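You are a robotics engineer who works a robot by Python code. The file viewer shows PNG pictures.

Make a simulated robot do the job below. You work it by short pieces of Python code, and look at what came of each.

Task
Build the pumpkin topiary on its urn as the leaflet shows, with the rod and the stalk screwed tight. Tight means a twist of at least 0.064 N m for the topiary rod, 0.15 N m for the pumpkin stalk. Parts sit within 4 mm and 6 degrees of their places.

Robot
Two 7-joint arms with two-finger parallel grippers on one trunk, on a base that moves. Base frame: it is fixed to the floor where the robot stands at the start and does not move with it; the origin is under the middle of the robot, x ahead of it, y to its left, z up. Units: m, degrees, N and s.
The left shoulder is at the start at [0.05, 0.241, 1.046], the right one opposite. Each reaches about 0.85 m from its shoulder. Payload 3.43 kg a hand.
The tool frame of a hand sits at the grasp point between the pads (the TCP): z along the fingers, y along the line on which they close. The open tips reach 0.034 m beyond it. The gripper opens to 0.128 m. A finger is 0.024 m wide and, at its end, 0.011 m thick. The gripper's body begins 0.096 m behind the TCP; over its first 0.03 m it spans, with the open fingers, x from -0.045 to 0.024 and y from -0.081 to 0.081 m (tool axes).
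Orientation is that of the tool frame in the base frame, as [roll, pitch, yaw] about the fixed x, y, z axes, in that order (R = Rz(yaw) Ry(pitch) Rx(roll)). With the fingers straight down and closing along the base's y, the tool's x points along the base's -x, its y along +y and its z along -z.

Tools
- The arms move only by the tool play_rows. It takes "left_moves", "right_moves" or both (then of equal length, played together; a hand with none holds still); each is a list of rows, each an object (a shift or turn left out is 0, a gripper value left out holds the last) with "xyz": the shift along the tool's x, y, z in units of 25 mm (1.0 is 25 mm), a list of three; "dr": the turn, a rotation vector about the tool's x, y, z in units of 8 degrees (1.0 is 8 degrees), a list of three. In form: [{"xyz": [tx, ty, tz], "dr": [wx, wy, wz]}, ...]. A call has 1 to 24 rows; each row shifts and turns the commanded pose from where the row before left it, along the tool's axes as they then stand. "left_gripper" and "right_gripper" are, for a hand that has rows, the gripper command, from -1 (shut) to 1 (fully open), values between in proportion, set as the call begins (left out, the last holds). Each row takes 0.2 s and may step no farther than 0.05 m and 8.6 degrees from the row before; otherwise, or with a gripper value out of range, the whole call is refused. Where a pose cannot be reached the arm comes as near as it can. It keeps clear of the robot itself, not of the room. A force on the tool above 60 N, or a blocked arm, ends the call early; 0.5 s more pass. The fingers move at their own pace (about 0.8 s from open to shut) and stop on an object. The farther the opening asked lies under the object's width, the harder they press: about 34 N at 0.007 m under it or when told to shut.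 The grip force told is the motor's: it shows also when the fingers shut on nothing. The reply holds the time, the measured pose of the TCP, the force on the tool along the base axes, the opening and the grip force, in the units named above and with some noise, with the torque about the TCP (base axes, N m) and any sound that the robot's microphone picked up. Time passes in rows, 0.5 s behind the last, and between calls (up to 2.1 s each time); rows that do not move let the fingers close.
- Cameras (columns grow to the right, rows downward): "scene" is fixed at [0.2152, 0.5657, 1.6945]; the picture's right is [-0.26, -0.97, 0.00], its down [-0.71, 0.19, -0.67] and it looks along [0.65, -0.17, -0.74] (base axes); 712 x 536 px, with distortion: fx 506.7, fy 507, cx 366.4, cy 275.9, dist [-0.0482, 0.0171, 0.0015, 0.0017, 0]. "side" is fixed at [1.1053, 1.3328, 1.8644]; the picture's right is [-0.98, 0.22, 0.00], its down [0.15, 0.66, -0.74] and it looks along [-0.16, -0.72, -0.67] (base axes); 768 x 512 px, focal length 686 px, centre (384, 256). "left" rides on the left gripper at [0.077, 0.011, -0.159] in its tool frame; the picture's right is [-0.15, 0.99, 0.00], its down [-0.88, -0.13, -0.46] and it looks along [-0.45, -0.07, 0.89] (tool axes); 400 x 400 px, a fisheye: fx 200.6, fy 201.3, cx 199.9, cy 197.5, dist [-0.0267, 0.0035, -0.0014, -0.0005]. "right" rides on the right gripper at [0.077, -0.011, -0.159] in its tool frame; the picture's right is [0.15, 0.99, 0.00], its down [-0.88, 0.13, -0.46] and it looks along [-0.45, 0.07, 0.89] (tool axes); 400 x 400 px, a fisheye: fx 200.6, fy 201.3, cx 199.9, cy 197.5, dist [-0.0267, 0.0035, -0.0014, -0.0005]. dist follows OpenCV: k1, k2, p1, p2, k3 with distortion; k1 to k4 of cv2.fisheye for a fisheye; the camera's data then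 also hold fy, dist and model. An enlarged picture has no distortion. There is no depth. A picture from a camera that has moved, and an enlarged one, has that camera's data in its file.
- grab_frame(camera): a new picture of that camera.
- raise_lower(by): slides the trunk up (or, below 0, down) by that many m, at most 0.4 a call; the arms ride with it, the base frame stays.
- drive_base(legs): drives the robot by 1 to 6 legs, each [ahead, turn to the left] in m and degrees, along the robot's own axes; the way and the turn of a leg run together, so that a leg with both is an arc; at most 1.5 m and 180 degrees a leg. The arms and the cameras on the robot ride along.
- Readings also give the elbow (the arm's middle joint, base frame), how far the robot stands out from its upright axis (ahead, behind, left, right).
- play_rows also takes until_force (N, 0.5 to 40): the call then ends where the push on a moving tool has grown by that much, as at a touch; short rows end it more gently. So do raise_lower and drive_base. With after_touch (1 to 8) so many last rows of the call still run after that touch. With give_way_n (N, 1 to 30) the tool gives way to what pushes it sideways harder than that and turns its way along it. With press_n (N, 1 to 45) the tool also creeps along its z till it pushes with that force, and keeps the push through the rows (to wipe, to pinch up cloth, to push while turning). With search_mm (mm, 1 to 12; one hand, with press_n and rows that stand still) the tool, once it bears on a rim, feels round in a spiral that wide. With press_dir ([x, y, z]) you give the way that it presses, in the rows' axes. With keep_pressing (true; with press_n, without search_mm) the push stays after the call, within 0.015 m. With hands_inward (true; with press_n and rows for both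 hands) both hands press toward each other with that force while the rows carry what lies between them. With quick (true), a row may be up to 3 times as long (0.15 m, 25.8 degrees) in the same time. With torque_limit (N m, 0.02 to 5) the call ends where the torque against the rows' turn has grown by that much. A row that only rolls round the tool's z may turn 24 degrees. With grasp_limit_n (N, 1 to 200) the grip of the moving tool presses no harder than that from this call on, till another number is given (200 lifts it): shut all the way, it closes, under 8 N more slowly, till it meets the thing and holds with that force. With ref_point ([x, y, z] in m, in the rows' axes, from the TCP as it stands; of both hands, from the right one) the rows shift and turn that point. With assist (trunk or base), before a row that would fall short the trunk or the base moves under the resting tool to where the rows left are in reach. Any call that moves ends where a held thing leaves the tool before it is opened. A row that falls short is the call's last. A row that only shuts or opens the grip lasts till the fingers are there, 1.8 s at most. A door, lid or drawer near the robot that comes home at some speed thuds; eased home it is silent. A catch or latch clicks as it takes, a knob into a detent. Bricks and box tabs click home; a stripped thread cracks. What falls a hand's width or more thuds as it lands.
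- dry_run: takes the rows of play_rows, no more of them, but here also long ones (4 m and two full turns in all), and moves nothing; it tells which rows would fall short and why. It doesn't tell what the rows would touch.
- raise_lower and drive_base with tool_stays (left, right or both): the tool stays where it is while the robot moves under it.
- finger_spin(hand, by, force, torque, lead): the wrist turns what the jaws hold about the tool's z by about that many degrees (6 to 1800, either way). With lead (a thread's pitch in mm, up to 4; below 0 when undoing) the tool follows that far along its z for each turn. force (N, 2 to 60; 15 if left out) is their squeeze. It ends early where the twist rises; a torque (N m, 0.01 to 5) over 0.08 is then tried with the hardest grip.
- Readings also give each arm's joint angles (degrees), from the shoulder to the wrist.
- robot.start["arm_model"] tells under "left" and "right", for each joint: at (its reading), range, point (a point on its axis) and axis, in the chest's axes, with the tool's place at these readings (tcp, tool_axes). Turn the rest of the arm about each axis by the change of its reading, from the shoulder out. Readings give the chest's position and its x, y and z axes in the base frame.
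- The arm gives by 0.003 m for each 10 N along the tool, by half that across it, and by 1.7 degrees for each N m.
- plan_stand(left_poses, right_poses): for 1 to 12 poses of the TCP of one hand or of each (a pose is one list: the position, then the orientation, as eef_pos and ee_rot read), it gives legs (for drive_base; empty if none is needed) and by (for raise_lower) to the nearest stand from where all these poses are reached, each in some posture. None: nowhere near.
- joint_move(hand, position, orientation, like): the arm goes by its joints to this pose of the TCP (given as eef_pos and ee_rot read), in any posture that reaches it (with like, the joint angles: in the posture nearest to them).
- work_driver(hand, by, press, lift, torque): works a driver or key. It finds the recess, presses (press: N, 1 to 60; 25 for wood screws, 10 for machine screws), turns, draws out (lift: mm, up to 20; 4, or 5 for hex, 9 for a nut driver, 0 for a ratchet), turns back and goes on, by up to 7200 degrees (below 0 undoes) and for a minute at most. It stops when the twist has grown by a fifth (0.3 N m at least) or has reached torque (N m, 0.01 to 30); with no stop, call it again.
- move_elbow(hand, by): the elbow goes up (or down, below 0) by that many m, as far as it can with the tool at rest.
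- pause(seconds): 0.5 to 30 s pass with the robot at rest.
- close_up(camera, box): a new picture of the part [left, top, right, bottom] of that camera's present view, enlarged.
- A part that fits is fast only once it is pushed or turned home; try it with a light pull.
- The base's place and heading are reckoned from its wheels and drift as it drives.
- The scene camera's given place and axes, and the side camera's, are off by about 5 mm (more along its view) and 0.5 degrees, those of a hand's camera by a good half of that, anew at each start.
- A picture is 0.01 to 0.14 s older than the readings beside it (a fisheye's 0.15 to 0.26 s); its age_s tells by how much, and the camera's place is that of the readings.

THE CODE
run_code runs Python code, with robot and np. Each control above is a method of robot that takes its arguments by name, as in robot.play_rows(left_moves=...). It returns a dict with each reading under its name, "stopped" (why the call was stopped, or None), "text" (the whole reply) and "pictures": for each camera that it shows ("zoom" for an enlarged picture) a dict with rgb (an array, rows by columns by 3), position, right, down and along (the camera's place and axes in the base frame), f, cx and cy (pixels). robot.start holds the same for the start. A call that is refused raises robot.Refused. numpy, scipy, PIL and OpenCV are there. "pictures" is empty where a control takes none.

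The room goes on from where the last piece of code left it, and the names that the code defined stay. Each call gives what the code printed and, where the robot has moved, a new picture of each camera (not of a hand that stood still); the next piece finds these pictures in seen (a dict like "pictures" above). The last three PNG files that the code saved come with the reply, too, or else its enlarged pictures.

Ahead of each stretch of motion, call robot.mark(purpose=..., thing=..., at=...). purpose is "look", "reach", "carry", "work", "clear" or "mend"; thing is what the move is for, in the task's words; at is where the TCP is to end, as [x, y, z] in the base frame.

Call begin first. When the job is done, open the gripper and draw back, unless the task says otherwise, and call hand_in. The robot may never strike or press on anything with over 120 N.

Request:
begin()

```text
The code runs in /workdir/runs/start0.
clock: 0.0
left_eef_pos: [0.4053, 0.1721, 1.024]
left_ee_rot: [180.0, 0.0, -179.9]
left_ft_force: [-0.8, -0.4, -0.2]
left_ft_torque: [0.0, 0.01, 0.02]
left_opening: 0.128
left_grip_force: 0.0
left_joint angles: [110.9, 38.9, -76.7, 100.5, -67.7, 112.0, -111.9]
left_elbow: [0.2871, 0.4192, 1.1416]
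right_eef_pos: [0.3316, -0.1716, 1.0477]
right_ee_rot: [179.9, 0.0, -180.0]
right_ft_force: [-0.1, -1.3, 0.0]
right_ft_torque: [-0.01, -0.03, -0.02]
right_opening: 0.1282
right_grip_force: 0.0
right_joint angles: [112.4, 41.5, -68.4, 111.9, -57.9, 115.2, -98.9]
right_elbow: [0.2725, -0.433, 1.1454]
trunk travel left (down, up): [-0.217, 0.184]
robot x, y, heading: [-0.0003, 0.0018, -0.0]
stands out: [0.451, 0.28, 0.487, 0.5]
chest position: [0.0006, 0.0004, 1.0453]
chest axes: [[1.0, 0.0, 0.0], [0.0, 1.0, 0.0], [0.0, 0.0, 1.0]]
at 0 s; pictures: scene, right, left, side
```

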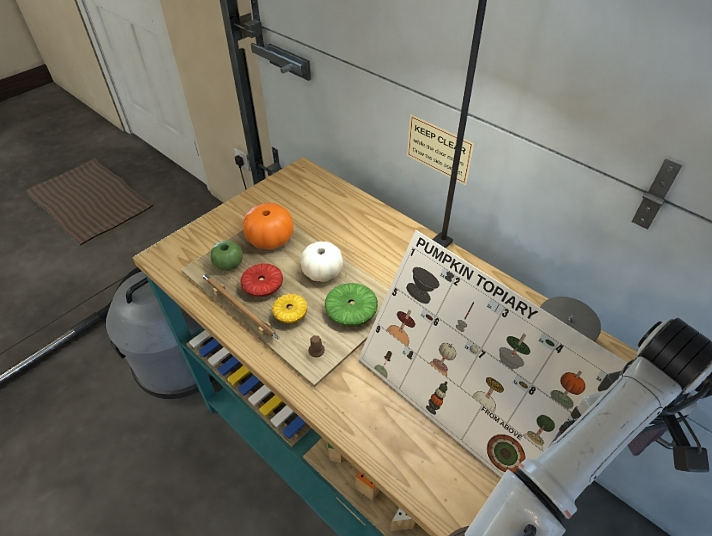

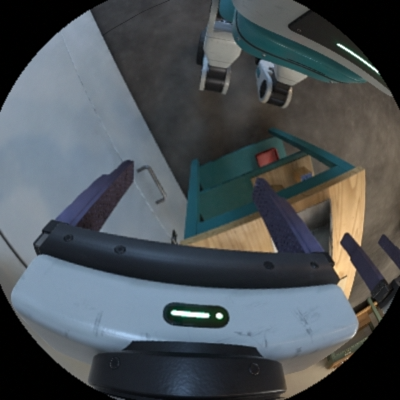

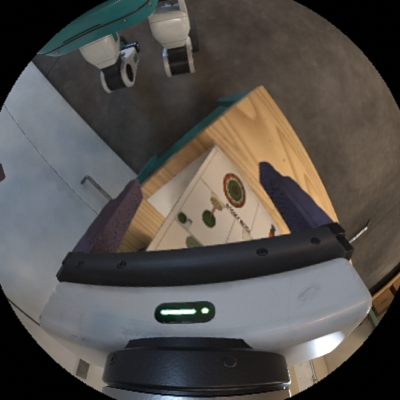

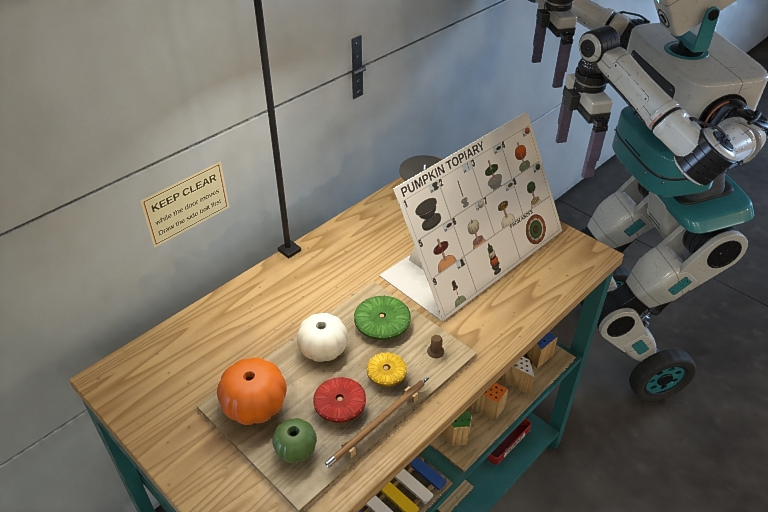

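```python
from PIL import Image
import cv2, json
print(robot.start.keys())
print(json.dumps(robot.start['arm_model'],default=str))
def save(p,name):
    Image.fromarray(p['rgb']).save(name)
r=robot.close_up(camera='scene',box=[355,220,635,500]); z=r['pictures']['zoom']; save(z,'a.png'); print(z['rgb'].shape, {k:v for k,v in z.items() if k!='rgb'})
r=robot.close_up(camera='side',box=[375,105,595,325]); z=r['pictures']['zoom']; save(z,'b.png')
r=robot.close_up(camera='side',box=[190,270,490,512]); z=r['pictures']['zoom']; save(z,'c.png')
```

```text
dict_keys(['stopped', 'text', 'clock', 'left_eef_pos', 'left_ee_rot', 'left_ft_force', 'left_ft_torque', 'left_opening', 'left_grip_force', 'left_joint angles', 'left_elbow', 'right_eef_pos', 'right_ee_rot', 'right_ft_force', 'right_ft_torque', 'right_opening', 'right_grip_force', 'right_joint angles', 'right_elbow', 'trunk travel left (down, up)', 'robot x, y, heading', 'stands out', 'chest position', 'chest axes', 'pictures', 'arm_model'])
{"left": {"at": [110.92, 38.86, -76.7, 100.53, -67.68, 111.99, -111.92], "range": [[-66.0, 170.0], [-23.0, 147.0], [-147.0, 147.0], [2.0, 144.0], [-164.0, 164.0], [-115.0, 115.0], [-172.0, 172.0]], "point": [[0.05, 0.1767, 0.0], [0.05, 0.2411, 0.0], [0.1176, 0.2995, 0.0259], [0.2852, 0.4205, 0.0949], [0.3346, 0.3475, 0.1379], [0.4054, 0.1721, 0.2144], [0.4054, 0.1721, 0.1594]], "axis": [[0.0, -1.0, 0.0], [-0.3571, 0.0, 0.9341], [-0.7273, -0.6274, -0.2781], [0.4824, -0.1792, -0.8574], [-0.3469, 0.8597, -0.3748], [0.9273, 0.3744, 0.0005], [-0.0006, 0.0002, 1.0]], "slides": [false, false, false, false, false, false, false], "tcp": [0.4056, 0.1721, -0.0216], "tool_axes": [[-1.0, -0.0012, -0.0006], [-0.0012, 1.0, -0.0002], [0.0006, -0.0002, -1.0]]}, "right": {"at": [112.43, 41.51, -68.41, 111.94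, -57.95, 115.16, -98.9], "range": [[-66.0, 170.0], [-23.0, 147.0], [-147.0, 147.0], [2.0, 144.0], [-164.0, 164.0], [-115.0, 115.0], [-172.0, 172.0]], "point": [[0.05, -0.1768, 0.0], [0.05, -0.2412, 0.0], [0.1144, -0.3028, 0.0266], [0.2732, -0.4327, 0.1001], [0.3026, -0.354, 0.1507], [0.331, -0.1717, 0.2377], [0.3311, -0.1716, 0.1827]], "axis": [[0.0, -1.0, 0.0], [0.3816, 0.0, -0.9243], [0.6921, -0.6628, 0.2857], [-0.5802, -0.2756, 0.7664], [0.1395, 0.8935, 0.4269], [-0.988, 0.1543, -0.0001], [0.0004, 0.0018, -1.0]], "slides": [false, false, false, false, false, false, false], "tcp": [0.3311, -0.1713, 0.0017], "tool_axes": [[-1.0, -0.0004, -0.0004], [-0.0004, 1.0, 0.0018], [0.0004, 0.0018, -1.0]]}}
(539, 712, 3) {'position': array([0.2152, 0.5657, 1.6945]), 'right': array([-0.2567, -0.9665,  0.    ]), 'down': array([-0.715 ,  0.1899, -0.6728]), 'along': array([ 0.6503, -0.1727, -0.7398]), 'f': 961.1, 'cx': 108.3, 'cy': 107.5, 'age_s': 0.099}
at 0 s; pictures: a.png, b.png, c.png
```

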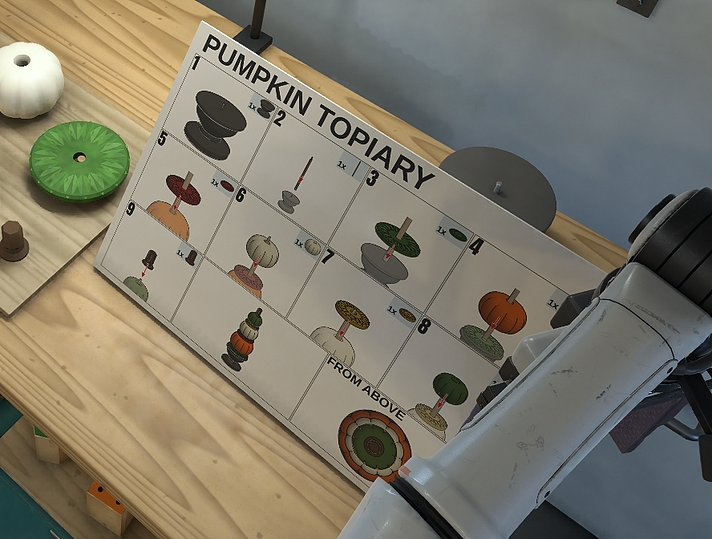

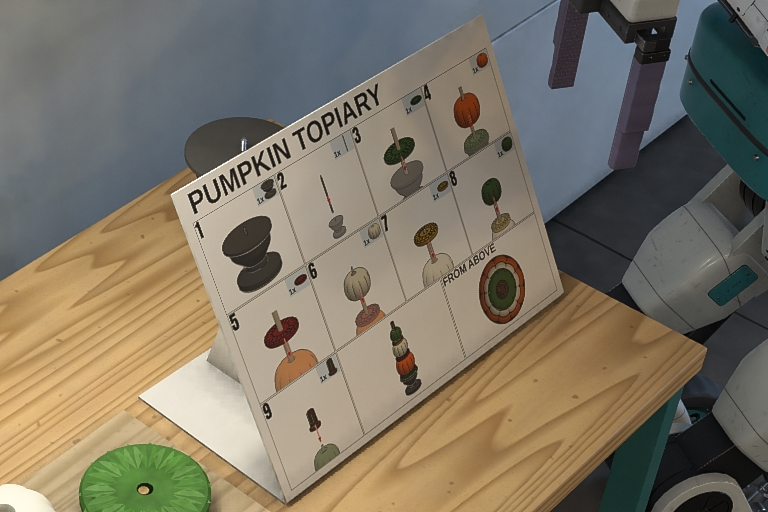

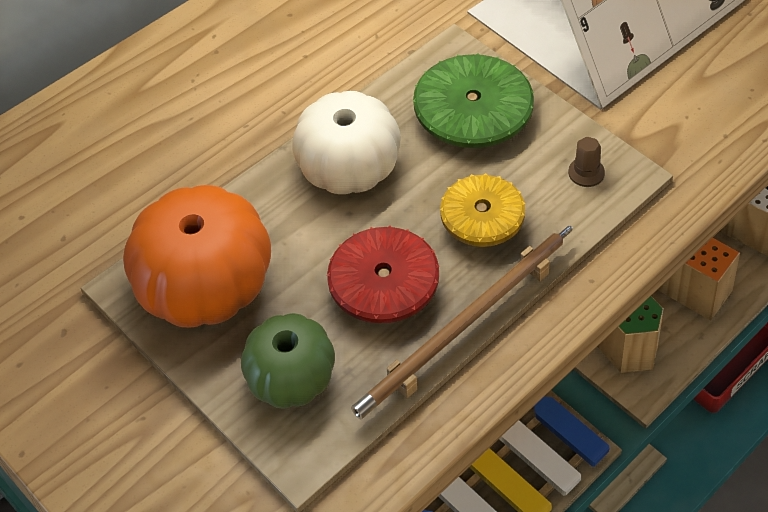

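```python
def zoom(cam,box,name=None):
    r=robot.close_up(camera=cam,box=list(box)); z=r['pictures']['zoom']
    if name: save(z,name)
    return z
z1=zoom('scene',[385,240,525,345],'a.png')
z2=zoom('scene',[355,310,495,420],'b.png')
z3=zoom('scene',[470,290,630,480],'c.png')
```

```text
at 0 s; pictures: a.png, b.png, c.png
```

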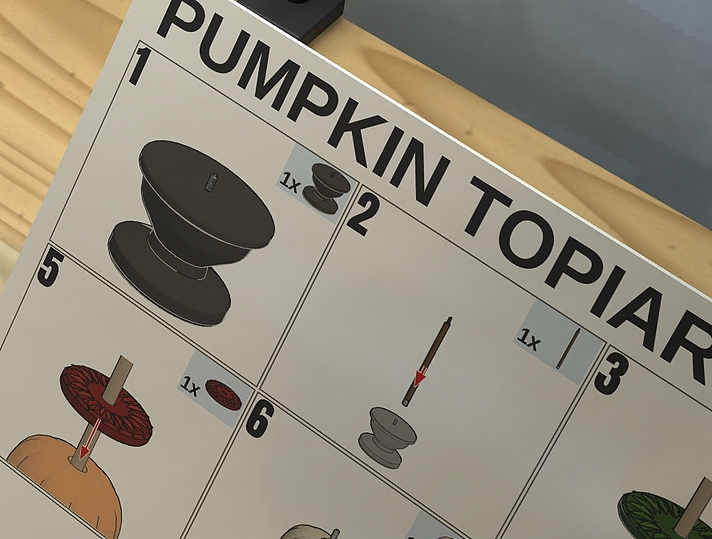

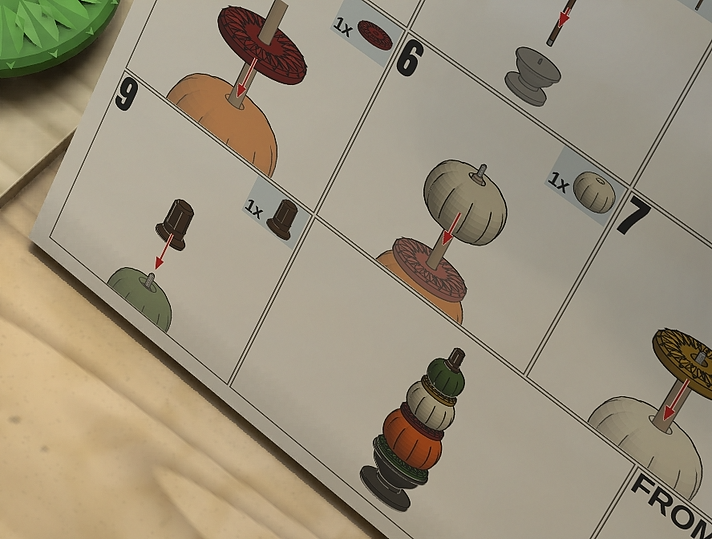

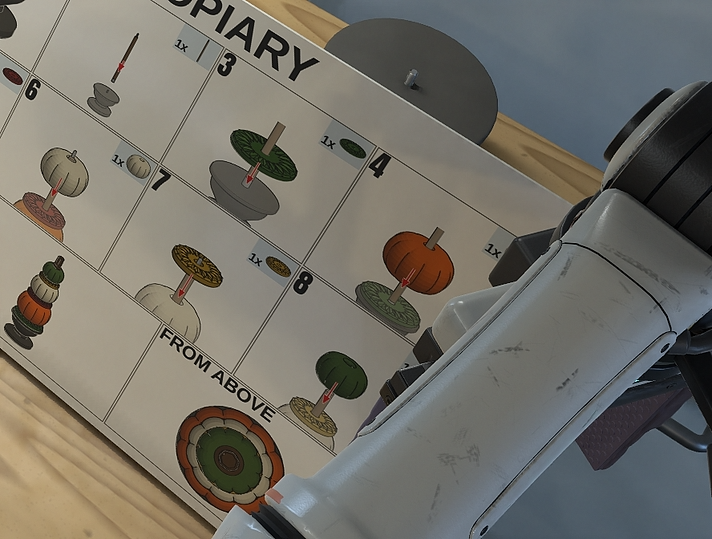

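```python
P=robot.start['pictures']
for k in P: print(k,{a:b for a,b in P[k].items() if a!='rgb'})
def ray(p,u,v):
    fx=p['f']; fy=p.get('fy',fx)
    K=np.array([[fx,0,p['cx']],[0,fy,p['cy']],[0,0,1.]])
    pt=np.array([[[u,v]]],float)
    if 'dist' in p and p['dist'] is not None:
        d=np.array(p['dist'],float)
        if 'fish' in str(p.get('model','')): n=cv2.fisheye.undistortPoints(pt,K,d)[0,0]
        else: n=cv2.undistortPoints(pt,K,d)[0,0]
    else: n=np.array([(u-p['cx'])/fx,(v-p['cy'])/fy])
    d=n[0]*np.array(p['right'])+n[1]*np.array(p['down'])+np.array(p['along'])
    return np.array(p['position'],float),d/np.linalg.norm(d)
def proj(p,X):
    X=np.atleast_2d(np.array(X,float))-np.array(p['position'])
    c=np.stack([X@np.array(p['right']),X@np.array(p['down']),X@np.array(p['along'])],1)
    fx=p['f']; fy=p.get('fy',fx)
    K=np.array([[fx,0,p['cx']],[0,fy,p['cy']],[0,0,1.]])
    if 'dist' in p and p['dist'] is not None:
        d=np.array(p['dist'],float)
        if 'fish' in str(p.get('model','')): o=cv2.fisheye.projectPoints(c[None],np.zeros(3),np.zeros(3),K,d)[0][0]
        else: o=cv2.projectPoints(c,np.zeros(3),np.zeros(3),K,d)[0][:,0]
    else: o=np.stack([c[:,0]/c[:,2]*fx+p['cx'],c[:,1]/c[:,2]*fy+p['cy']],1)
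    return o
def tri(*rays):
    A=np.zeros((3,3));b=np.zeros(3)
    for o,d in rays:
        M=np.eye(3)-np.outer(d,d);A+=M;b+=M@o
    X=np.linalg.solve(A,b)
    return X,[float(np.linalg.norm(np.cross(X-o,d))) for o,d in rays]
def onz(r,z):
    o,d=r; return o+d*(z-o[2])/d[2]
np.set_printoptions(precision=4,suppress=True)
sc,sd=P['scene'],P['side']
pts={'orange':((266,212),(250,376)),'white':((322,250),(321,325)),'greenP':((226,246),(294,430)),'red':((261,278),(340,398)),'yellow':((289,306),(386,367)),'greenW':((351,301),(382,315)),'stalk':((315,338),(437,339)),'leafTL':((416,230),(393,188)),'leafBL':((361,360),(442,321)),'benchfarcorner':((302,157),(71,379)),'boardcorner':((314,384),(476,354))}
for k,(a,b) in pts.items():
    print(k,*tri(ray(sc,*a),ray(sd,*b)))
za=zoom('scene',[180,190,400,395],'a.png')
zb=zoom('scene',[525,280,625,355],'b.png')
zc=zoom('side',[385,140,475,200],'c.png')
```

```text
scene {'position': array([0.2152, 0.5657, 1.6945]), 'right': array([-0.2567, -0.9665,  0.    ]), 'down': array([-0.715 ,  0.1899, -0.6728]), 'along': array([ 0.6503, -0.1727, -0.7398]), 'f': 506.7, 'cx': 366.4, 'cy': 275.9, 'fy': 507.0, 'dist': array([-0.0482,  0.0171,  0.0015,  0.0017,  0.    ]), 'model': 'radial', 'age_s': 0.099}
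right {'position': array([ 0.2555, -0.1825,  1.2071]), 'right': array([-1.48e-01,  9.89e-01,  7.00e-04]), 'down': array([0.8801, 0.1313, 0.4563]), 'along': array([ 0.4511,  0.0681, -0.8898]), 'f': 200.6, 'cx': 199.9, 'cy': 197.5, 'fy': 201.3, 'dist': array([-0.0267,  0.0035, -0.0014, -0.0005]), 'model': 'fisheye', 'age_s': 0.186}
left {'position': array([0.3291, 0.1829, 1.1837]), 'right': array([1.445e-01, 9.895e-01, 1.000e-04]), 'down': array([ 0.8802, -0.1286,  0.4568]), 'along': array([ 0.452 , -0.0659, -0.8895]), 'f': 200.6, 'cx': 199.9, 'cy': 197.5, 'fy': 201.3, 'dist': array([-0.0267,  0.0035, -0.0014, -0.0005]), 'model': 'fisheye', 'age_s': 0.227}
side {'position': array([1.1053, 1.3328, 1.8644]), 'right': array([-0.9754,  0.2203,  0.    ]), 'down': array([ 0.1482,  0.6563, -0.7398]), 'along': array([-0.163 , -0.7217, -0.6728]), 'f': 685.7, 'cx': 384.0, 'cy': 256.0, 'age_s': 0.106}
orange [1.1684 0.5594 0.9078] [0.0013781189883772598, 0.0013781189883769842]
white [1.028  0.4526 0.8885] [0.0021167629184381215, 0.002116762918438295]
greenP [1.1078 0.6645 0.8782] [0.0010489736569446895, 0.001048973656944573]
red [1.0179 0.5975 0.8474] [0.003161147236656181, 0.003161147236656087]
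yellow [0.9215 0.5482 0.8476] [0.003915431140138251, 0.003915431140138392]
greenW [0.9005 0.4166 0.8472] [0.0030270068574946413, 0.00302700685749459]
stalk [0.8141 0.5121 0.8607] [0.002269085811884044, 0.0022690858118839447]
leafTL [0.8526 0.3012 1.0714] [0.003654753215940994, 0.003654753215940929]
leafBL [0.7747 0.4264 0.8084] [0.004080980517747464, 0.004080980517747523]
benchfarcorner [1.5043 0.4216 0.818 ] [0.0033723871812369735, 0.0033723871812368893]
boardcorner [0.7375 0.5318 0.8182] [0.003051204448292235, 0.003051204448292317]
at 0 s; pictures: a.png, b.png, c.png
```

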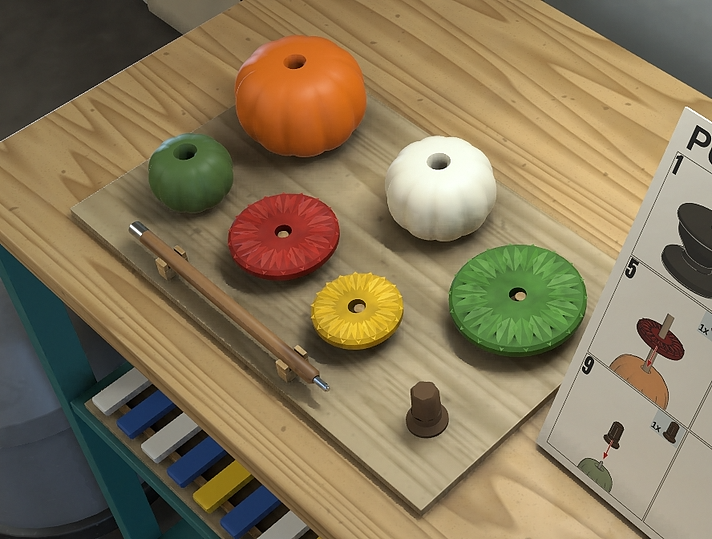

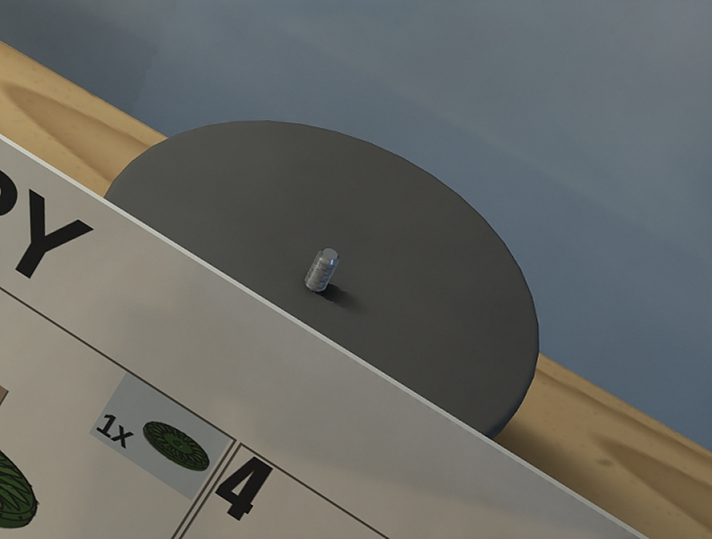

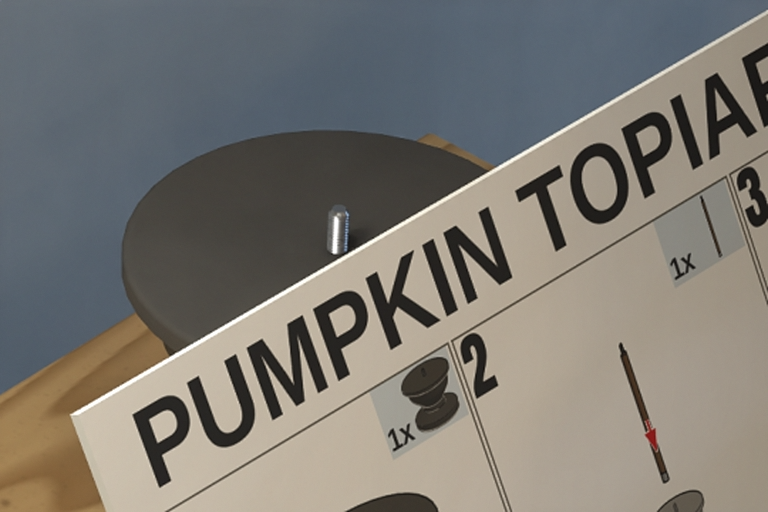

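```python
print('stud top',tri(ray(zb,330,254),ray(zc,339,209)))
print('stud base',tri(ray(zb,316,285),ray(zc,338,250)))
zb0,zc0=zb,zc
for n,uv in {'near-front':(623,254),'far-back':(71,379),'backedge':(300,243),'frontedge':(353,503),'end':(563,224)}.items(): print('side',n,onz(ray(sd,*uv),0.812))
print('side back near corner',onz(ray(zc,430,134),0.812))
for n,uv in {'far-front':(134,257),'far-back':(302,157),'frontedge':(440,532),'backedge':(630,350)}.items(): print('scene',n,onz(ray(sc,*uv),0.812))
print('pole base',tri(ray(sc,444,239),ray(sd,289,247)))
print('leaf BR',onz(ray(sd,562,230),0.812), 'foot',onz(ray(sd,381,275),0.812), 'TR',onz(ray(sd,528,112),1.071))
print('sign',tri(ray(sc,410,115),ray(sd,140,200)),tri(ray(sc,474,142),ray(sd,220,162)),tri(ray(sc,467,184),ray(sd,228,208)))
L=P['left'];Rr=P['right']
print('near-front corner L',onz(ray(L,263,86),0.812),'R',onz(ray(Rr,365,168),0.812), tri(ray(L,263,86),ray(Rr,365,168),ray(sd,623,254)))
print('near-back corner R',onz(ray(Rr,183,241),0.812))
zl=zoom('left',[100,60,340,300],'a.png')
zr=zoom('right',[160,110,400,350],'b.png')
zs=zoom('side',[480,0,768,420],'c.png')
```

```text
stud top (array([0.7042, 0.0145, 0.9091]), [0.00424580154533729, 0.004245801545337252])
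stud base (array([0.7039, 0.0144, 0.895 ]), [0.004164404412351619, 0.0041644044123516])
side near-front [0.3153 0.3178 0.812 ]
side far-back [1.5088 0.4123 0.812 ]
side backedge [1.0313 0.1169 0.812 ]
side frontedge [1.0319 0.7779 0.812 ]
side end [0.4053 0.1872 0.812 ]
side back near corner [ 0.6248 -0.1607  0.812 ]
scene far-front [1.1996 0.8979 0.812 ]
scene far-back [1.5083 0.4231 0.812 ]
scene frontedge [0.4175 0.3887 0.812 ]
scene backedge [ 0.6467 -0.1207  0.812 ]
pole base (array([1.0572, 0.1395, 0.8207]), [0.003045702284453264, 0.0030457022844531164])
leaf BR [0.4168 0.2075 0.812 ] foot [0.8706 0.2634 0.812 ] TR [0.4936 0.0858 1.071 ]
sign (array([1.3434, 0.1465, 1.0078]), [0.004795869973663372, 0.00479586997366319]) (array([1.1798, 0.038 , 1.0069]), [0.0013427145875552853, 0.0013427145875554462]) (array([1.1819, 0.0355, 0.8776]), [0.0013506840242477247, 0.0013506840242478813])
near-front corner L [0.3076 0.3033 0.812 ] R [0.2993 0.2824 0.812 ] (array([0.3041, 0.3052, 0.7961]), [0.004085234925331259, 0.003851110232323214, 0.001999370770401829])
near-back corner R [ 0.5848 -0.1765  0.812 ]
at 0 s; pictures: a.png, b.png, c.png
```

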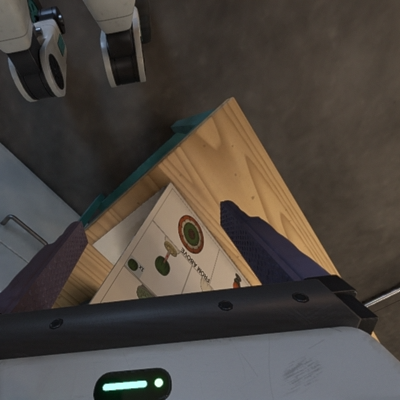

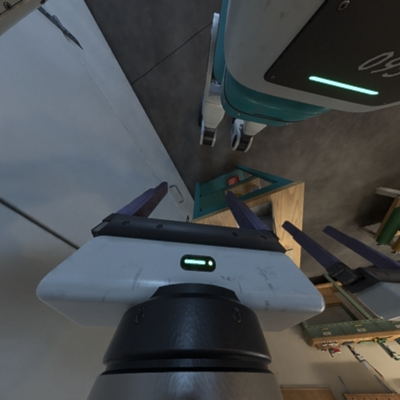

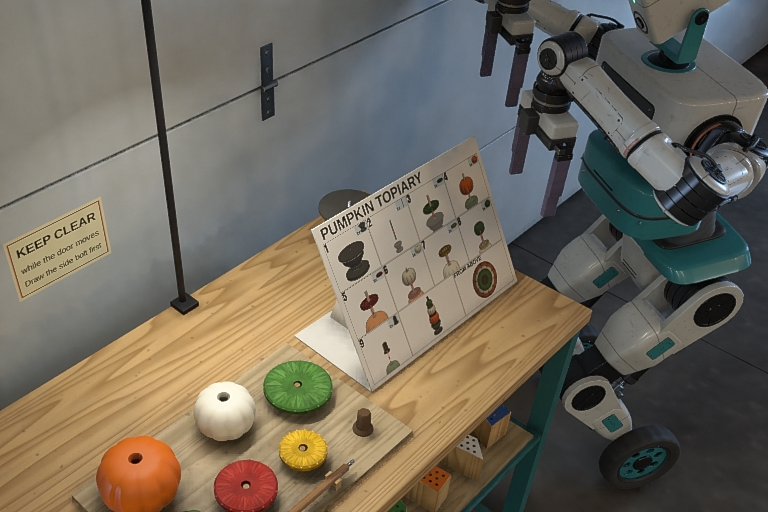

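```python
z1=zoom('left',[290,130,400,330],'a.png')
z2=zoom('right',[290,200,400,380],'b.png')
im=np.hstack([cv2.resize(P['left']['rgb'],None,fx=2,fy=2,interpolation=cv2.INTER_CUBIC),cv2.resize(P['right']['rgb'],None,fx=2,fy=2,interpolation=cv2.INTER_CUBIC)])
Image.fromarray(im).save('c.png')
print({k:v for k,v in z1.items() if k!='rgb'})
```

```text
{'position': array([0.3291, 0.1829, 1.1837]), 'right': array([0.1445, 0.9895, 0.0001]), 'down': array([ 0.8802, -0.1286,  0.4568]), 'along': array([ 0.452 , -0.0659, -0.8895]), 'f': 145.6, 'cx': 87.6, 'cy': 87.6, 'age_s': 0.227}
at 0 s; pictures: a.png, b.png, c.png
```

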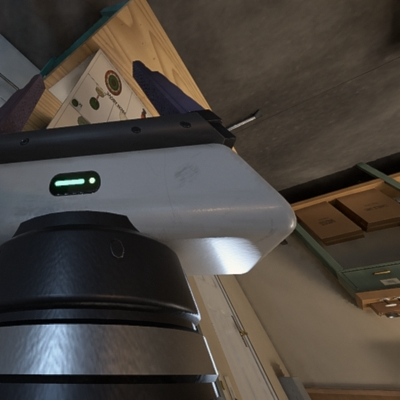

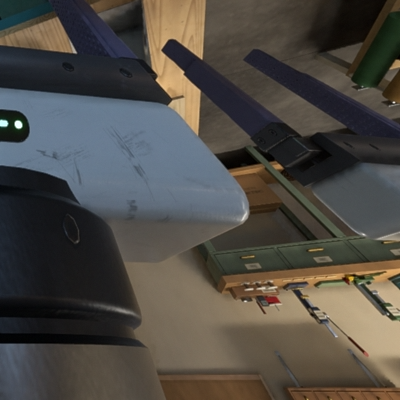

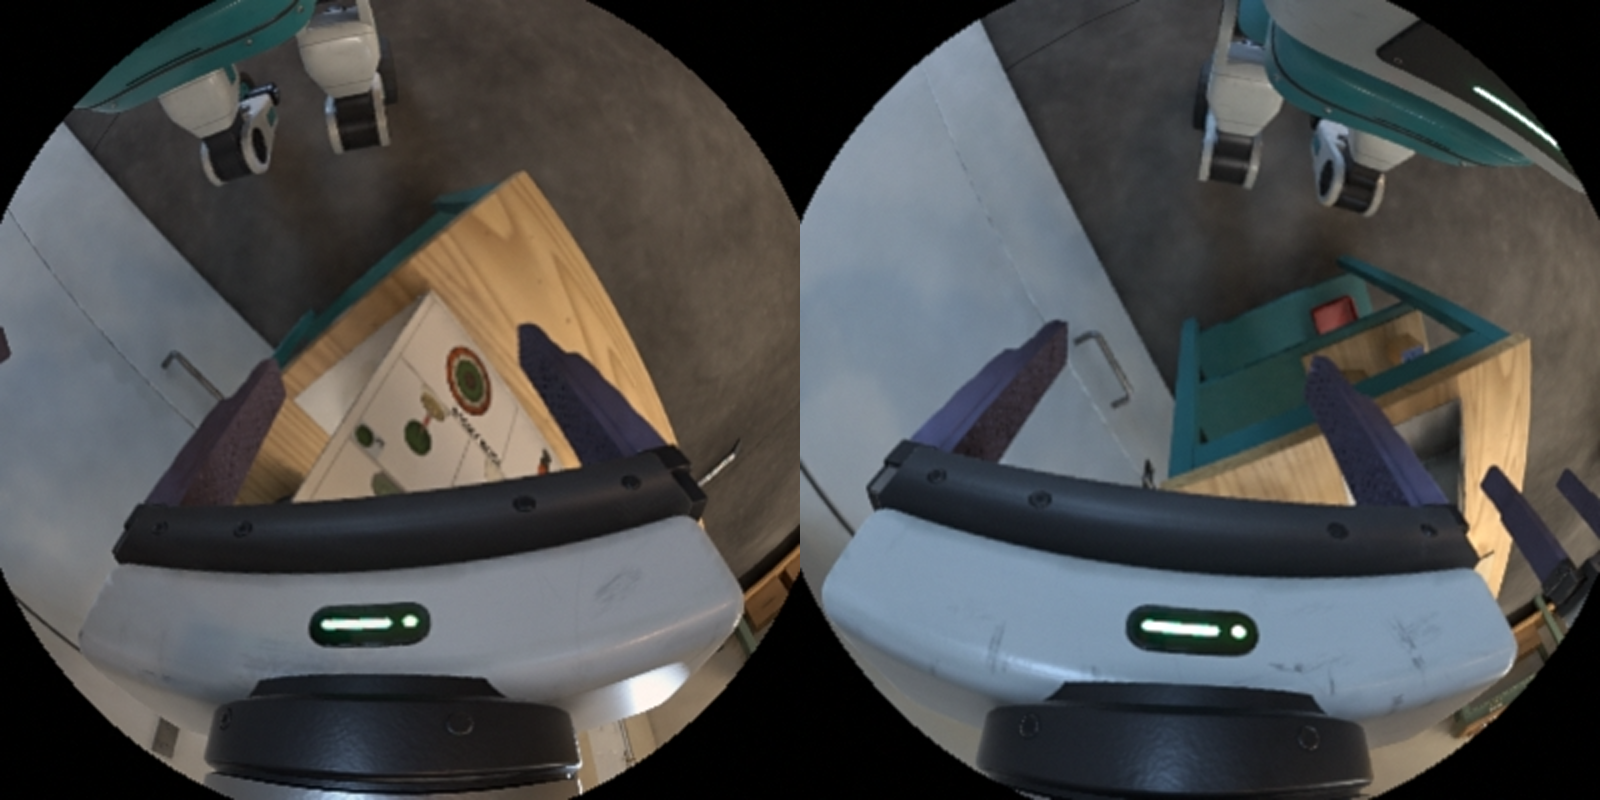

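```python
def ony(r,y):
    o,d=r; return o+d*(y-o[1])/d[1]
print('left knee',tri(ray(L,357/2,150/2),ray(Rr,(1345-800)/2,213/2)))
print('left knee outer',tri(ray(L,386/2,140/2),ray(Rr,(1378-800)/2,212/2)))
print('right knee',tri(ray(L,238/2,180/2),ray(Rr,(1226-800)/2,185/2)))
for z in (0.08,0.1,0.12): print('wheel hub',onz(ray(sd,666,379),z))
print('wheel bottom',onz(ray(sd,655,401),0.0))
for z in (0.7,0.75,0.8): print('hip plate',onz(ray(sd,752,212),z),onz(ray(sd,690,232),z),onz(ray(sd,618,150),z))
print('wand',onz(ray(sc,0,385),0.0),onz(ray(sc,105,340),0.15))
zA=zoom('side',[315,360,445,475],'a.png')
zB=zoom('scene',[192,262,302,350],'b.png')
zC=zoom('side',[340,285,470,395],'c.png')
```

```text
left knee (array([0.206 , 0.1179, 0.3826]), [0.0024557851625232816, 0.0024557851625232646])
left knee outer (array([0.1924, 0.1775, 0.4118]), [0.005148624173226918, 0.005148624173226974])
right knee (array([ 0.2037, -0.1361,  0.3687]), [0.0004563364155880027, 0.000456336415588028])
wheel hub [-0.0855  0.1955  0.08  ]
wheel hub [-0.0722  0.2083  0.1   ]
wheel hub [-0.0588  0.221   0.12  ]
wheel bottom [-0.0574  0.218   0.    ]
hip plate [-0.1907  0.1307  0.7   ] [0.0191 0.1694 0.7   ] [ 0.0236 -0.2268  0.7   ]
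hip plate [-0.135   0.1823  0.75  ] [0.0657 0.2193 0.75  ] [ 0.0701 -0.1598  0.75  ]
hip plate [-0.0794  0.2339  0.8   ] [0.1124 0.2693 0.8   ] [ 0.1165 -0.0929  0.8   ]
wand [ 1.5206  1.6855 -0.    ] [1.5121 1.2348 0.15  ]
at 0 s; pictures: a.png, b.png, c.png
```

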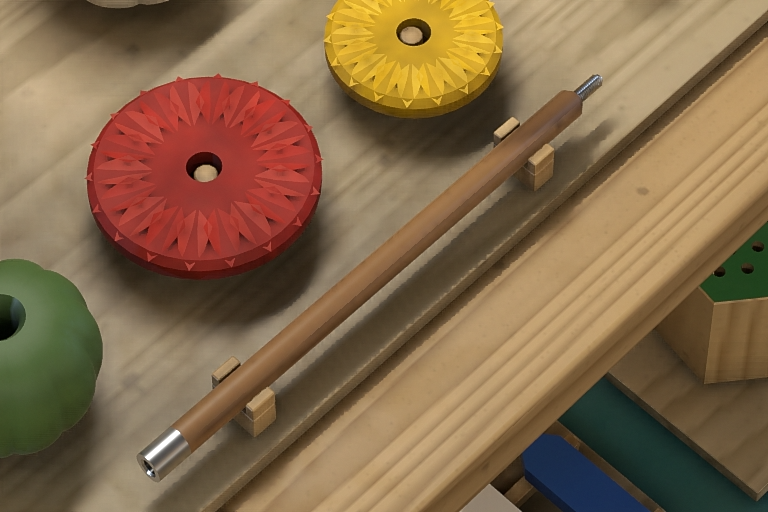

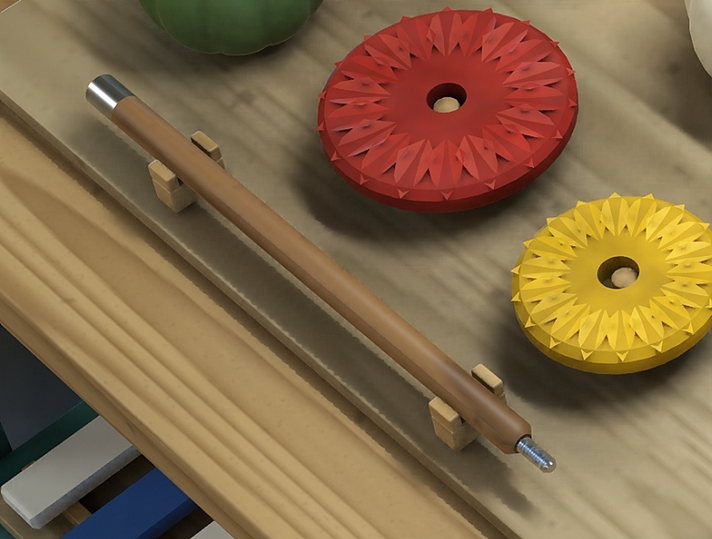

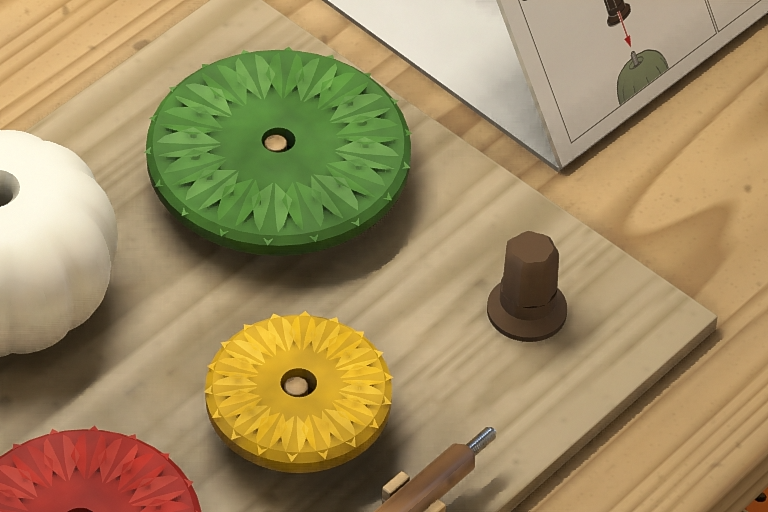

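```python
zD=zoom('scene',[265,275,385,365],'a.png')
zE=zoom('scene',[205,190,350,295],'b.png')
zF=zoom('side',[205,305,395,470],'c.png')
```

```text
at 0 s; pictures: a.png, b.png, c.png
```

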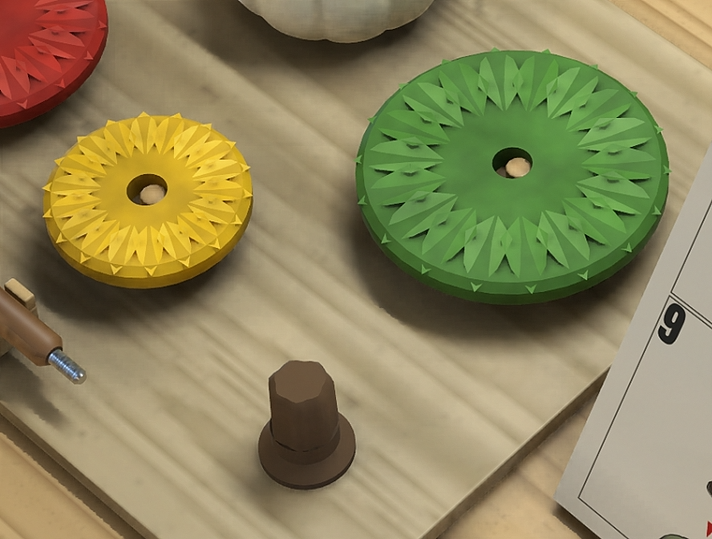

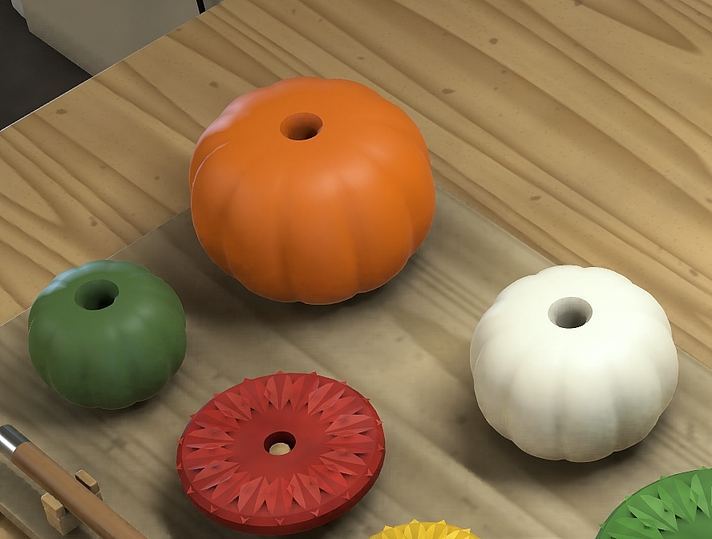

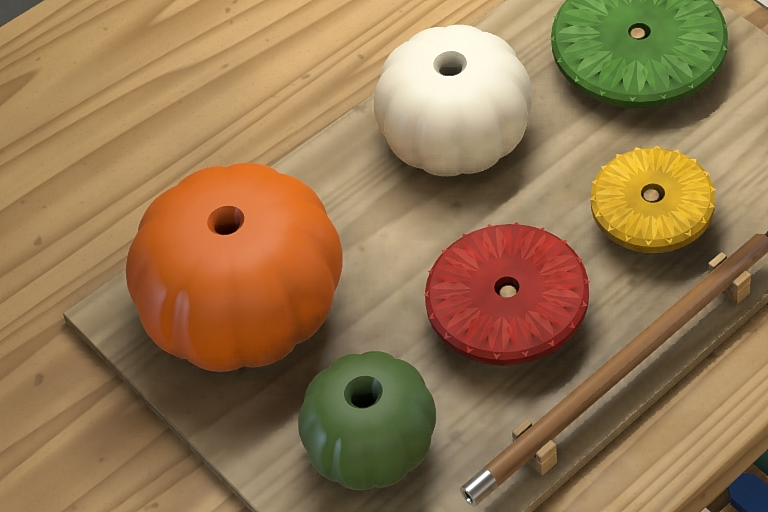

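```python
obs={ 'orange':[(zE,301.5,126),(zF,226,220)],'white':[(zE,570,312),(zF,450,64)],'greenP':[(zE,97,294.5),(zF,363.5,392)],
'red':[(zB,446.5,98),(zA,204.5,166.5)],'yellow':[(zD,147,189),(zC,298.5,382.5)],'greenW':[(zD,512.5,162.5),(zC,278,140)],
'stalk':[(zD,300.5,381),(zC,531.5,247)],'rodtip':[(zB,550,465),(zA,599,78)],'rodsh':[(zB,523,444),(zA,578,96)],'rodfer':[(zB,121,108),(zA,180,441)],'rodend':[(zB,97,87),(zA,149,468)],
'stud':[(zb0,330,254),(zc0,339,209)],'studbase':[(zb0,316,285),(zc0,338,250)],'board1':[(za,419,511),(zC,716,318)],'leafBL':[(zD,555,506),(zC,560,170)]}
X0={}
for k,o in obs.items():
    X,e=tri(*[ray(*a) for a in o]);X0[k]=X;print(k,X,np.round(e,4))
def width(z,a,b,X):
    r1,r2=ray(z,*a),ray(z,*b); ang=np.arccos(r1[1]@r2[1]); return 2*np.sin(ang/2)*np.linalg.norm(X-r1[0])
print('orange',width(zF,(127,268),(342,258),X0['orange']-[0,0,.04]),width(zE,(190,195),(437,185),X0['orange']-[0,0,.04]))
print('white',width(zF,(374,103),(531,99),X0['white']-[0,0,.033]))
print('greenP',width(zF,(299,423),(437,418),X0['greenP']-[0,0,.027]))
print('greenW',width(zC,(147,150),(410,148),X0['greenW']),'hole',width(zC,(262,140),(295,140),X0['greenW']))
print('red',width(zA,(87,176),(322,174),X0['red']),'hole',width(zA,(186,166),(222,166),X0['red']))
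print('yellow',width(zC,(206,390),(392,390),X0['yellow']),'hole',width(zC,(280,383),(317,383),X0['yellow']))
print('orange hole',width(zF,(207,220),(245,220),X0['orange']))
print('stalk',width(zC,(504,270),(559,270),X0['stalk']),width(zC,(487,308),(567,308),X0['stalk']-[0,0,.03]),'flange',tri(ray(zD,307,448),ray(zC,527,308)))
print('rod',width(zA,(357,267),(378,292),X0['rodfer']*.5+X0['rodsh']*.5),'ferrule',width(zA,(152,442),(172,468),X0['rodfer']),'len',np.linalg.norm(X0['rodend']-X0['rodsh']),np.linalg.norm(X0['rodend']-X0['rodtip']))
print('stud',width(zc0,(328,230),(350,230),X0['stud']),'urn r',width(zc0,(122,255),(338,250),X0['studbase']))
```

```text
orange [1.1694 0.5587 0.9056] [0.0029 0.0029]
white [1.0273 0.4548 0.8879] [0.0031 0.0031]
greenP [1.1081 0.6674 0.8761] [0.003 0.003]
red [1.0181 0.5963 0.8473] [0.0034 0.0034]
yellow [0.9205 0.5475 0.8465] [0.0035 0.0035]
greenW [0.8995 0.4159 0.8454] [0.0036 0.0036]
stalk [0.8133 0.5105 0.86  ] [0.0036 0.0036]
rodtip [0.849  0.5829 0.8396] [0.0036 0.0036]
rodsh [0.86   0.5903 0.8399] [0.0038 0.0038]
rodfer [1.0482 0.7139 0.843 ] [0.0034 0.0034]
rodend [1.0614 0.7221 0.8427] [0.0033 0.0033]
stud [0.7042 0.0145 0.9091] [0.0042 0.0042]
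studbase [0.7039 0.0144 0.895 ] [0.0042 0.0042]
board1 [0.736  0.5323 0.8189] [0.0044 0.0044]
leafBL [0.7742 0.4315 0.8115] [0.0046 0.0046]
orange 0.12094937389717614 0.12152311527891707
white 0.09735158531103087
greenP 0.07477254351515254
greenW 0.11368041879984205 hole 0.014279014143077343
red 0.09440043361206045 hole 0.01448041654472642
yellow 0.07465829703824235 hole 0.014862478312681985
orange hole 0.020921478815411964
stalk 0.022613927912903863 0.033410746949100296 flange (array([0.8129, 0.511 , 0.821 ]), [0.004059435613014914, 0.004059435613015097])
rod 0.012668873537741697 ferrule 0.012064656502547124 len 0.24074460382387508 0.2539989369199721
stud 0.006230029836809675 urn r 0.06160785272682292
at 0 s; pictures: none, as the robot has not moved
```

```python
from scipy.spatial.transform import Rotation as Ro, Slerp
from scipy.optimize import least_squares
AM=robot.start['arm_model']
def rodr(a,t):
    a=np.array(a,float);a/=np.linalg.norm(a);K=np.array([[0,-a[2],a[1]],[a[2],0,-a[0]],[-a[1],a[0],0]]);return np.eye(3)+np.sin(t)*K+(1-np.cos(t))*K@K
def fk(h,q):
    m=AM[h];R=np.eye(3);t=np.zeros(3);pts=[]
    for i in range(7):
        p=np.array(m['point'][i]);pts.append(R@p+t)
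        Ri=rodr(m['axis'][i],np.radians(q[i]-m['at'][i]));ti=p-Ri@p
        t=R@ti+t;R=R@Ri
    return R@np.array(m['tcp'])+t,R@np.array(m['tool_axes']).T,np.array(pts)
ang=np.radians(33.1);U=np.array([np.cos(ang),np.sin(ang),0]);V=np.array([np.sin(ang),-np.cos(ang),0]);Z=np.array([0,0,1.]);O=np.array([0.312,0.315,0])
def uv(X): X=np.array(X)-O; return np.stack([X@U,X@V,X@Z],-1)
def W(u,v,z): return O+u*U+v*V+z*Z
for k in X0: print(k,uv(X0[k]))
print('shelf things',uv(tri(ray(sc,366,483),ray(sd,496,392))[0]),uv(tri(ray(sc,286,436),ray(sd,443,485))[0]))
for z in (0.4,0.45,0.5): print(uv(onz(ray(sd,575,357),z)),uv(onz(ray(sd,463,474),z)),uv(onz(ray(sc,304,457),z)))
def handR(az,th,flip=False):
    # az: base heading of the fingers (deg); th: lean from straight down; camera (+x) on the upper side
    a,t=np.radians(az),np.radians(th);h=np.array([np.cos(a),np.sin(a),0])
    z=np.sin(t)*h-np.cos(t)*Z;x=np.cos(t)*h+np.sin(t)*Z
    if flip:x=-x
    return np.stack([x,np.cross(z,x),z],1)
def ik(h,p,R,chest,Rc,q0,ez=None,w=0.0005):
    lo,hi=np.array(AM[h]['range']).T
    pl=Rc.T@(p-chest);Rl=Rc.T@R
    q0=np.clip(q0,lo+.01,hi-.01)
    def f(q):
        t,Rq,pts=fk(h,q)
        r=[(t-pl)*10,Ro.from_matrix(Rl.T@Rq).as_rotvec()*2,(q-q0)*w*0.1]
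        if ez is not None:r.append([(pts[3][2]+chest[2]-ez)*0.3])
        return np.concatenate(r)
    s=least_squares(f,q0,bounds=(lo,hi),max_nfev=60)
    t,Rq,pts=fk(h,s.x)
    return s.x,np.linalg.norm(t-pl)+0.1*np.linalg.norm(Ro.from_matrix(Rl.T@Rq).as_rotvec()),pts@Rc.T+chest
chest=W(0.34,-0.285,1.21);Rc=np.eye(3);print(chest)
qR=np.array(AM['right']['at']);qL=np.array(AM['left']['at'])
S=X0['studbase']
tests={'rod top':(S+[0,0,.25],handR(-60,0,True)),'stalk top':(S+[0,0,.32],handR(-60,0,True)),'stalk pick':(X0['stalk']+[0,0,.01],handR(0,0,True))}
for fl in (False,True):
  tests.update({f'low{fl}':(S+[0,0,.02],handR(-140,50,fl)),f'high{fl}':(S+[0,0,.32],handR(-140,50,fl)),f'gW{fl}':(X0['greenW'],handR(-57,50,fl)),f'or{fl}':(X0['orange']-[0,0,.04],handR(0,50,fl))})
for k,(p,R) in tests.items():
    for ez in (1.2,1.3):
        best=None
        for j7 in (-100,0,100):
            q0=qR.copy();q0[6]=j7
            s=ik('right',p,R,chest,Rc,q0,ez)
            if best is None or s[1]<best[1]-1e-4:best=s
        print(k,ez,np.round(best[0]),round(best[1],4),uv(best[2][3]).round(2),uv(best[2][5]).round(2))
```

```text
orange [0.8514 0.2641 0.9056]
white [0.6756 0.2735 0.8879]
greenP [0.8594 0.1395 0.8761]
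red [0.7451 0.15   0.8473]
yellow [0.6367 0.1375 0.8465]
greenW [0.5473 0.2363 0.8454]
stalk [0.5267 0.1099 0.86  ]
rodtip [0.5962 0.0689 0.8396]
rodsh [0.6094 0.0686 0.8399]
rodfer [0.8346 0.0679 0.843 ]
rodend [0.8502 0.0682 0.8427]
stud [0.1644 0.466  0.9091]
studbase [0.1642 0.4659 0.895 ]
board1 [0.4738 0.0495 0.8189]
leafBL [0.4508 0.1548 0.8115]
shelf things [0.3382 0.059  0.5454] [0.5782 0.0193 0.4886]
[-0.0041  0.0428  0.4   ] [0.4825 0.0384 0.4   ] [0.537  0.0264 0.4   ]
[0.0377 0.027  0.45  ] [0.5077 0.0228 0.45  ] [0.5184 0.0153 0.45  ]
[0.0795 0.0112 0.5   ] [0.5329 0.0072 0.5   ] [0.4998 0.0041 0.5   ]
[0.4412 0.7394 1.21  ]
rod top 1.2 [  21.   98.    4.   57.  -98.  115. -156.] 0.0001 [0.09 0.2  1.26] [0.16 0.47 1.38]
rod top 1.3 [  18.  107.  -11.   57.  -80.  105. -156.] 0.0 [0.08 0.19 1.3 ] [0.16 0.47 1.38]
stalk top 1.2 [  -2.  110.   18.   44.  -86.  115. -162.] 0.0002 [0.11 0.2  1.32] [0.16 0.47 1.45]
stalk top 1.3 [  -2.  110.   18.   44.  -86.  115. -162.] 0.0 [0.11 0.2  1.32] [0.16 0.47 1.45]
stalk pick 1.2 [  89.   55. -110.  120. -101.   73. -113.] 0.0 [0.28 0.25 1.2 ] [0.53 0.11 1.11]
stalk pick 1.3 [ 116.   41. -144.  120.  -90.   50. -110.] 0.0 [0.33 0.23 1.3 ] [0.53 0.11 1.11]
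lowFalse 1.2 [  89.   76. -119.   68. -115.   98.  136.] 0.0 [0.16 0.24 1.2 ] [0.34 0.44 1.07]
lowFalse 1.3 [ 108.   71. -147.   68. -105.   91.  138.] 0.0 [0.18 0.25 1.23] [0.34 0.44 1.07]
highFalse 1.2 [ 141.   62. -147.   47. -115.  115.  102.] 0.0454 [0.2  0.23 1.32] [0.34 0.49 1.37]
highFalse 1.3 [ 141.   62. -147.   47. -115.  115.  102.] 0.0454 [0.2  0.23 1.32] [0.34 0.49 1.37]
gWFalse 1.2 [  91.   32. -135.  110. -136.   92.  152.] 0.0 [0.4  0.22 1.2 ] [0.55 0.06 1.  ]
gWFalse 1.3 [  99.   22. -147.  110. -128.   83.  161.] 0.0001 [0.43 0.19 1.24] [0.55 0.06 1.  ]
orFalse 1.2 [  90.   17. -134.   65. -142.   30.  100.] 0.0 [0.46 0.17 1.2 ] [0.7  0.17 1.02]
orFalse 1.3 [  95.   11. -147.   65. -141.   26.  113.] 0.0001 [0.48 0.15 1.22] [0.7  0.17 1.02]
lowTrue 1.2 [  89.   76. -119.   68. -115.   98.  -44.] 0.0 [0.16 0.24 1.2 ] [0.34 0.44 1.07]
lowTrue 1.3 [ 108.   71. -147.   68. -105.   91.  -42.] 0.0 [0.18 0.25 1.23] [0.34 0.44 1.07]
highTrue 1.2 [ 141.   62. -147.   47. -115.  115.  -78.] 0.0454 [0.2  0.23 1.32] [0.34 0.49 1.37]
highTrue 1.3 [ 141.   62. -147.   47. -115.  115.  -78.] 0.0454 [0.2  0.23 1.32] [0.34 0.49 1.37]
gWTrue 1.2 [  91.   32. -135.  110. -136.   92.  -28.] 0.0 [0.4  0.22 1.2 ] [0.55 0.06 1.  ]
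gWTrue 1.3 [  99.   22. -147.  110. -128.   83.  -19.] 0.0001 [0.43 0.19 1.24] [0.55 0.06 1.  ]
orTrue 1.2 [  90.   17. -134.   65. -142.   30.  -80.] 0.0 [0.46 0.17 1.2 ] [0.7  0.17 1.02]
orTrue 1.3 [  95.   11. -147.   65. -141.   26.  -67.] 0.0001 [0.48 0.15 1.22] [0.7  0.17 1.02]
at 0 s; pictures: none, as the robot has not moved
```

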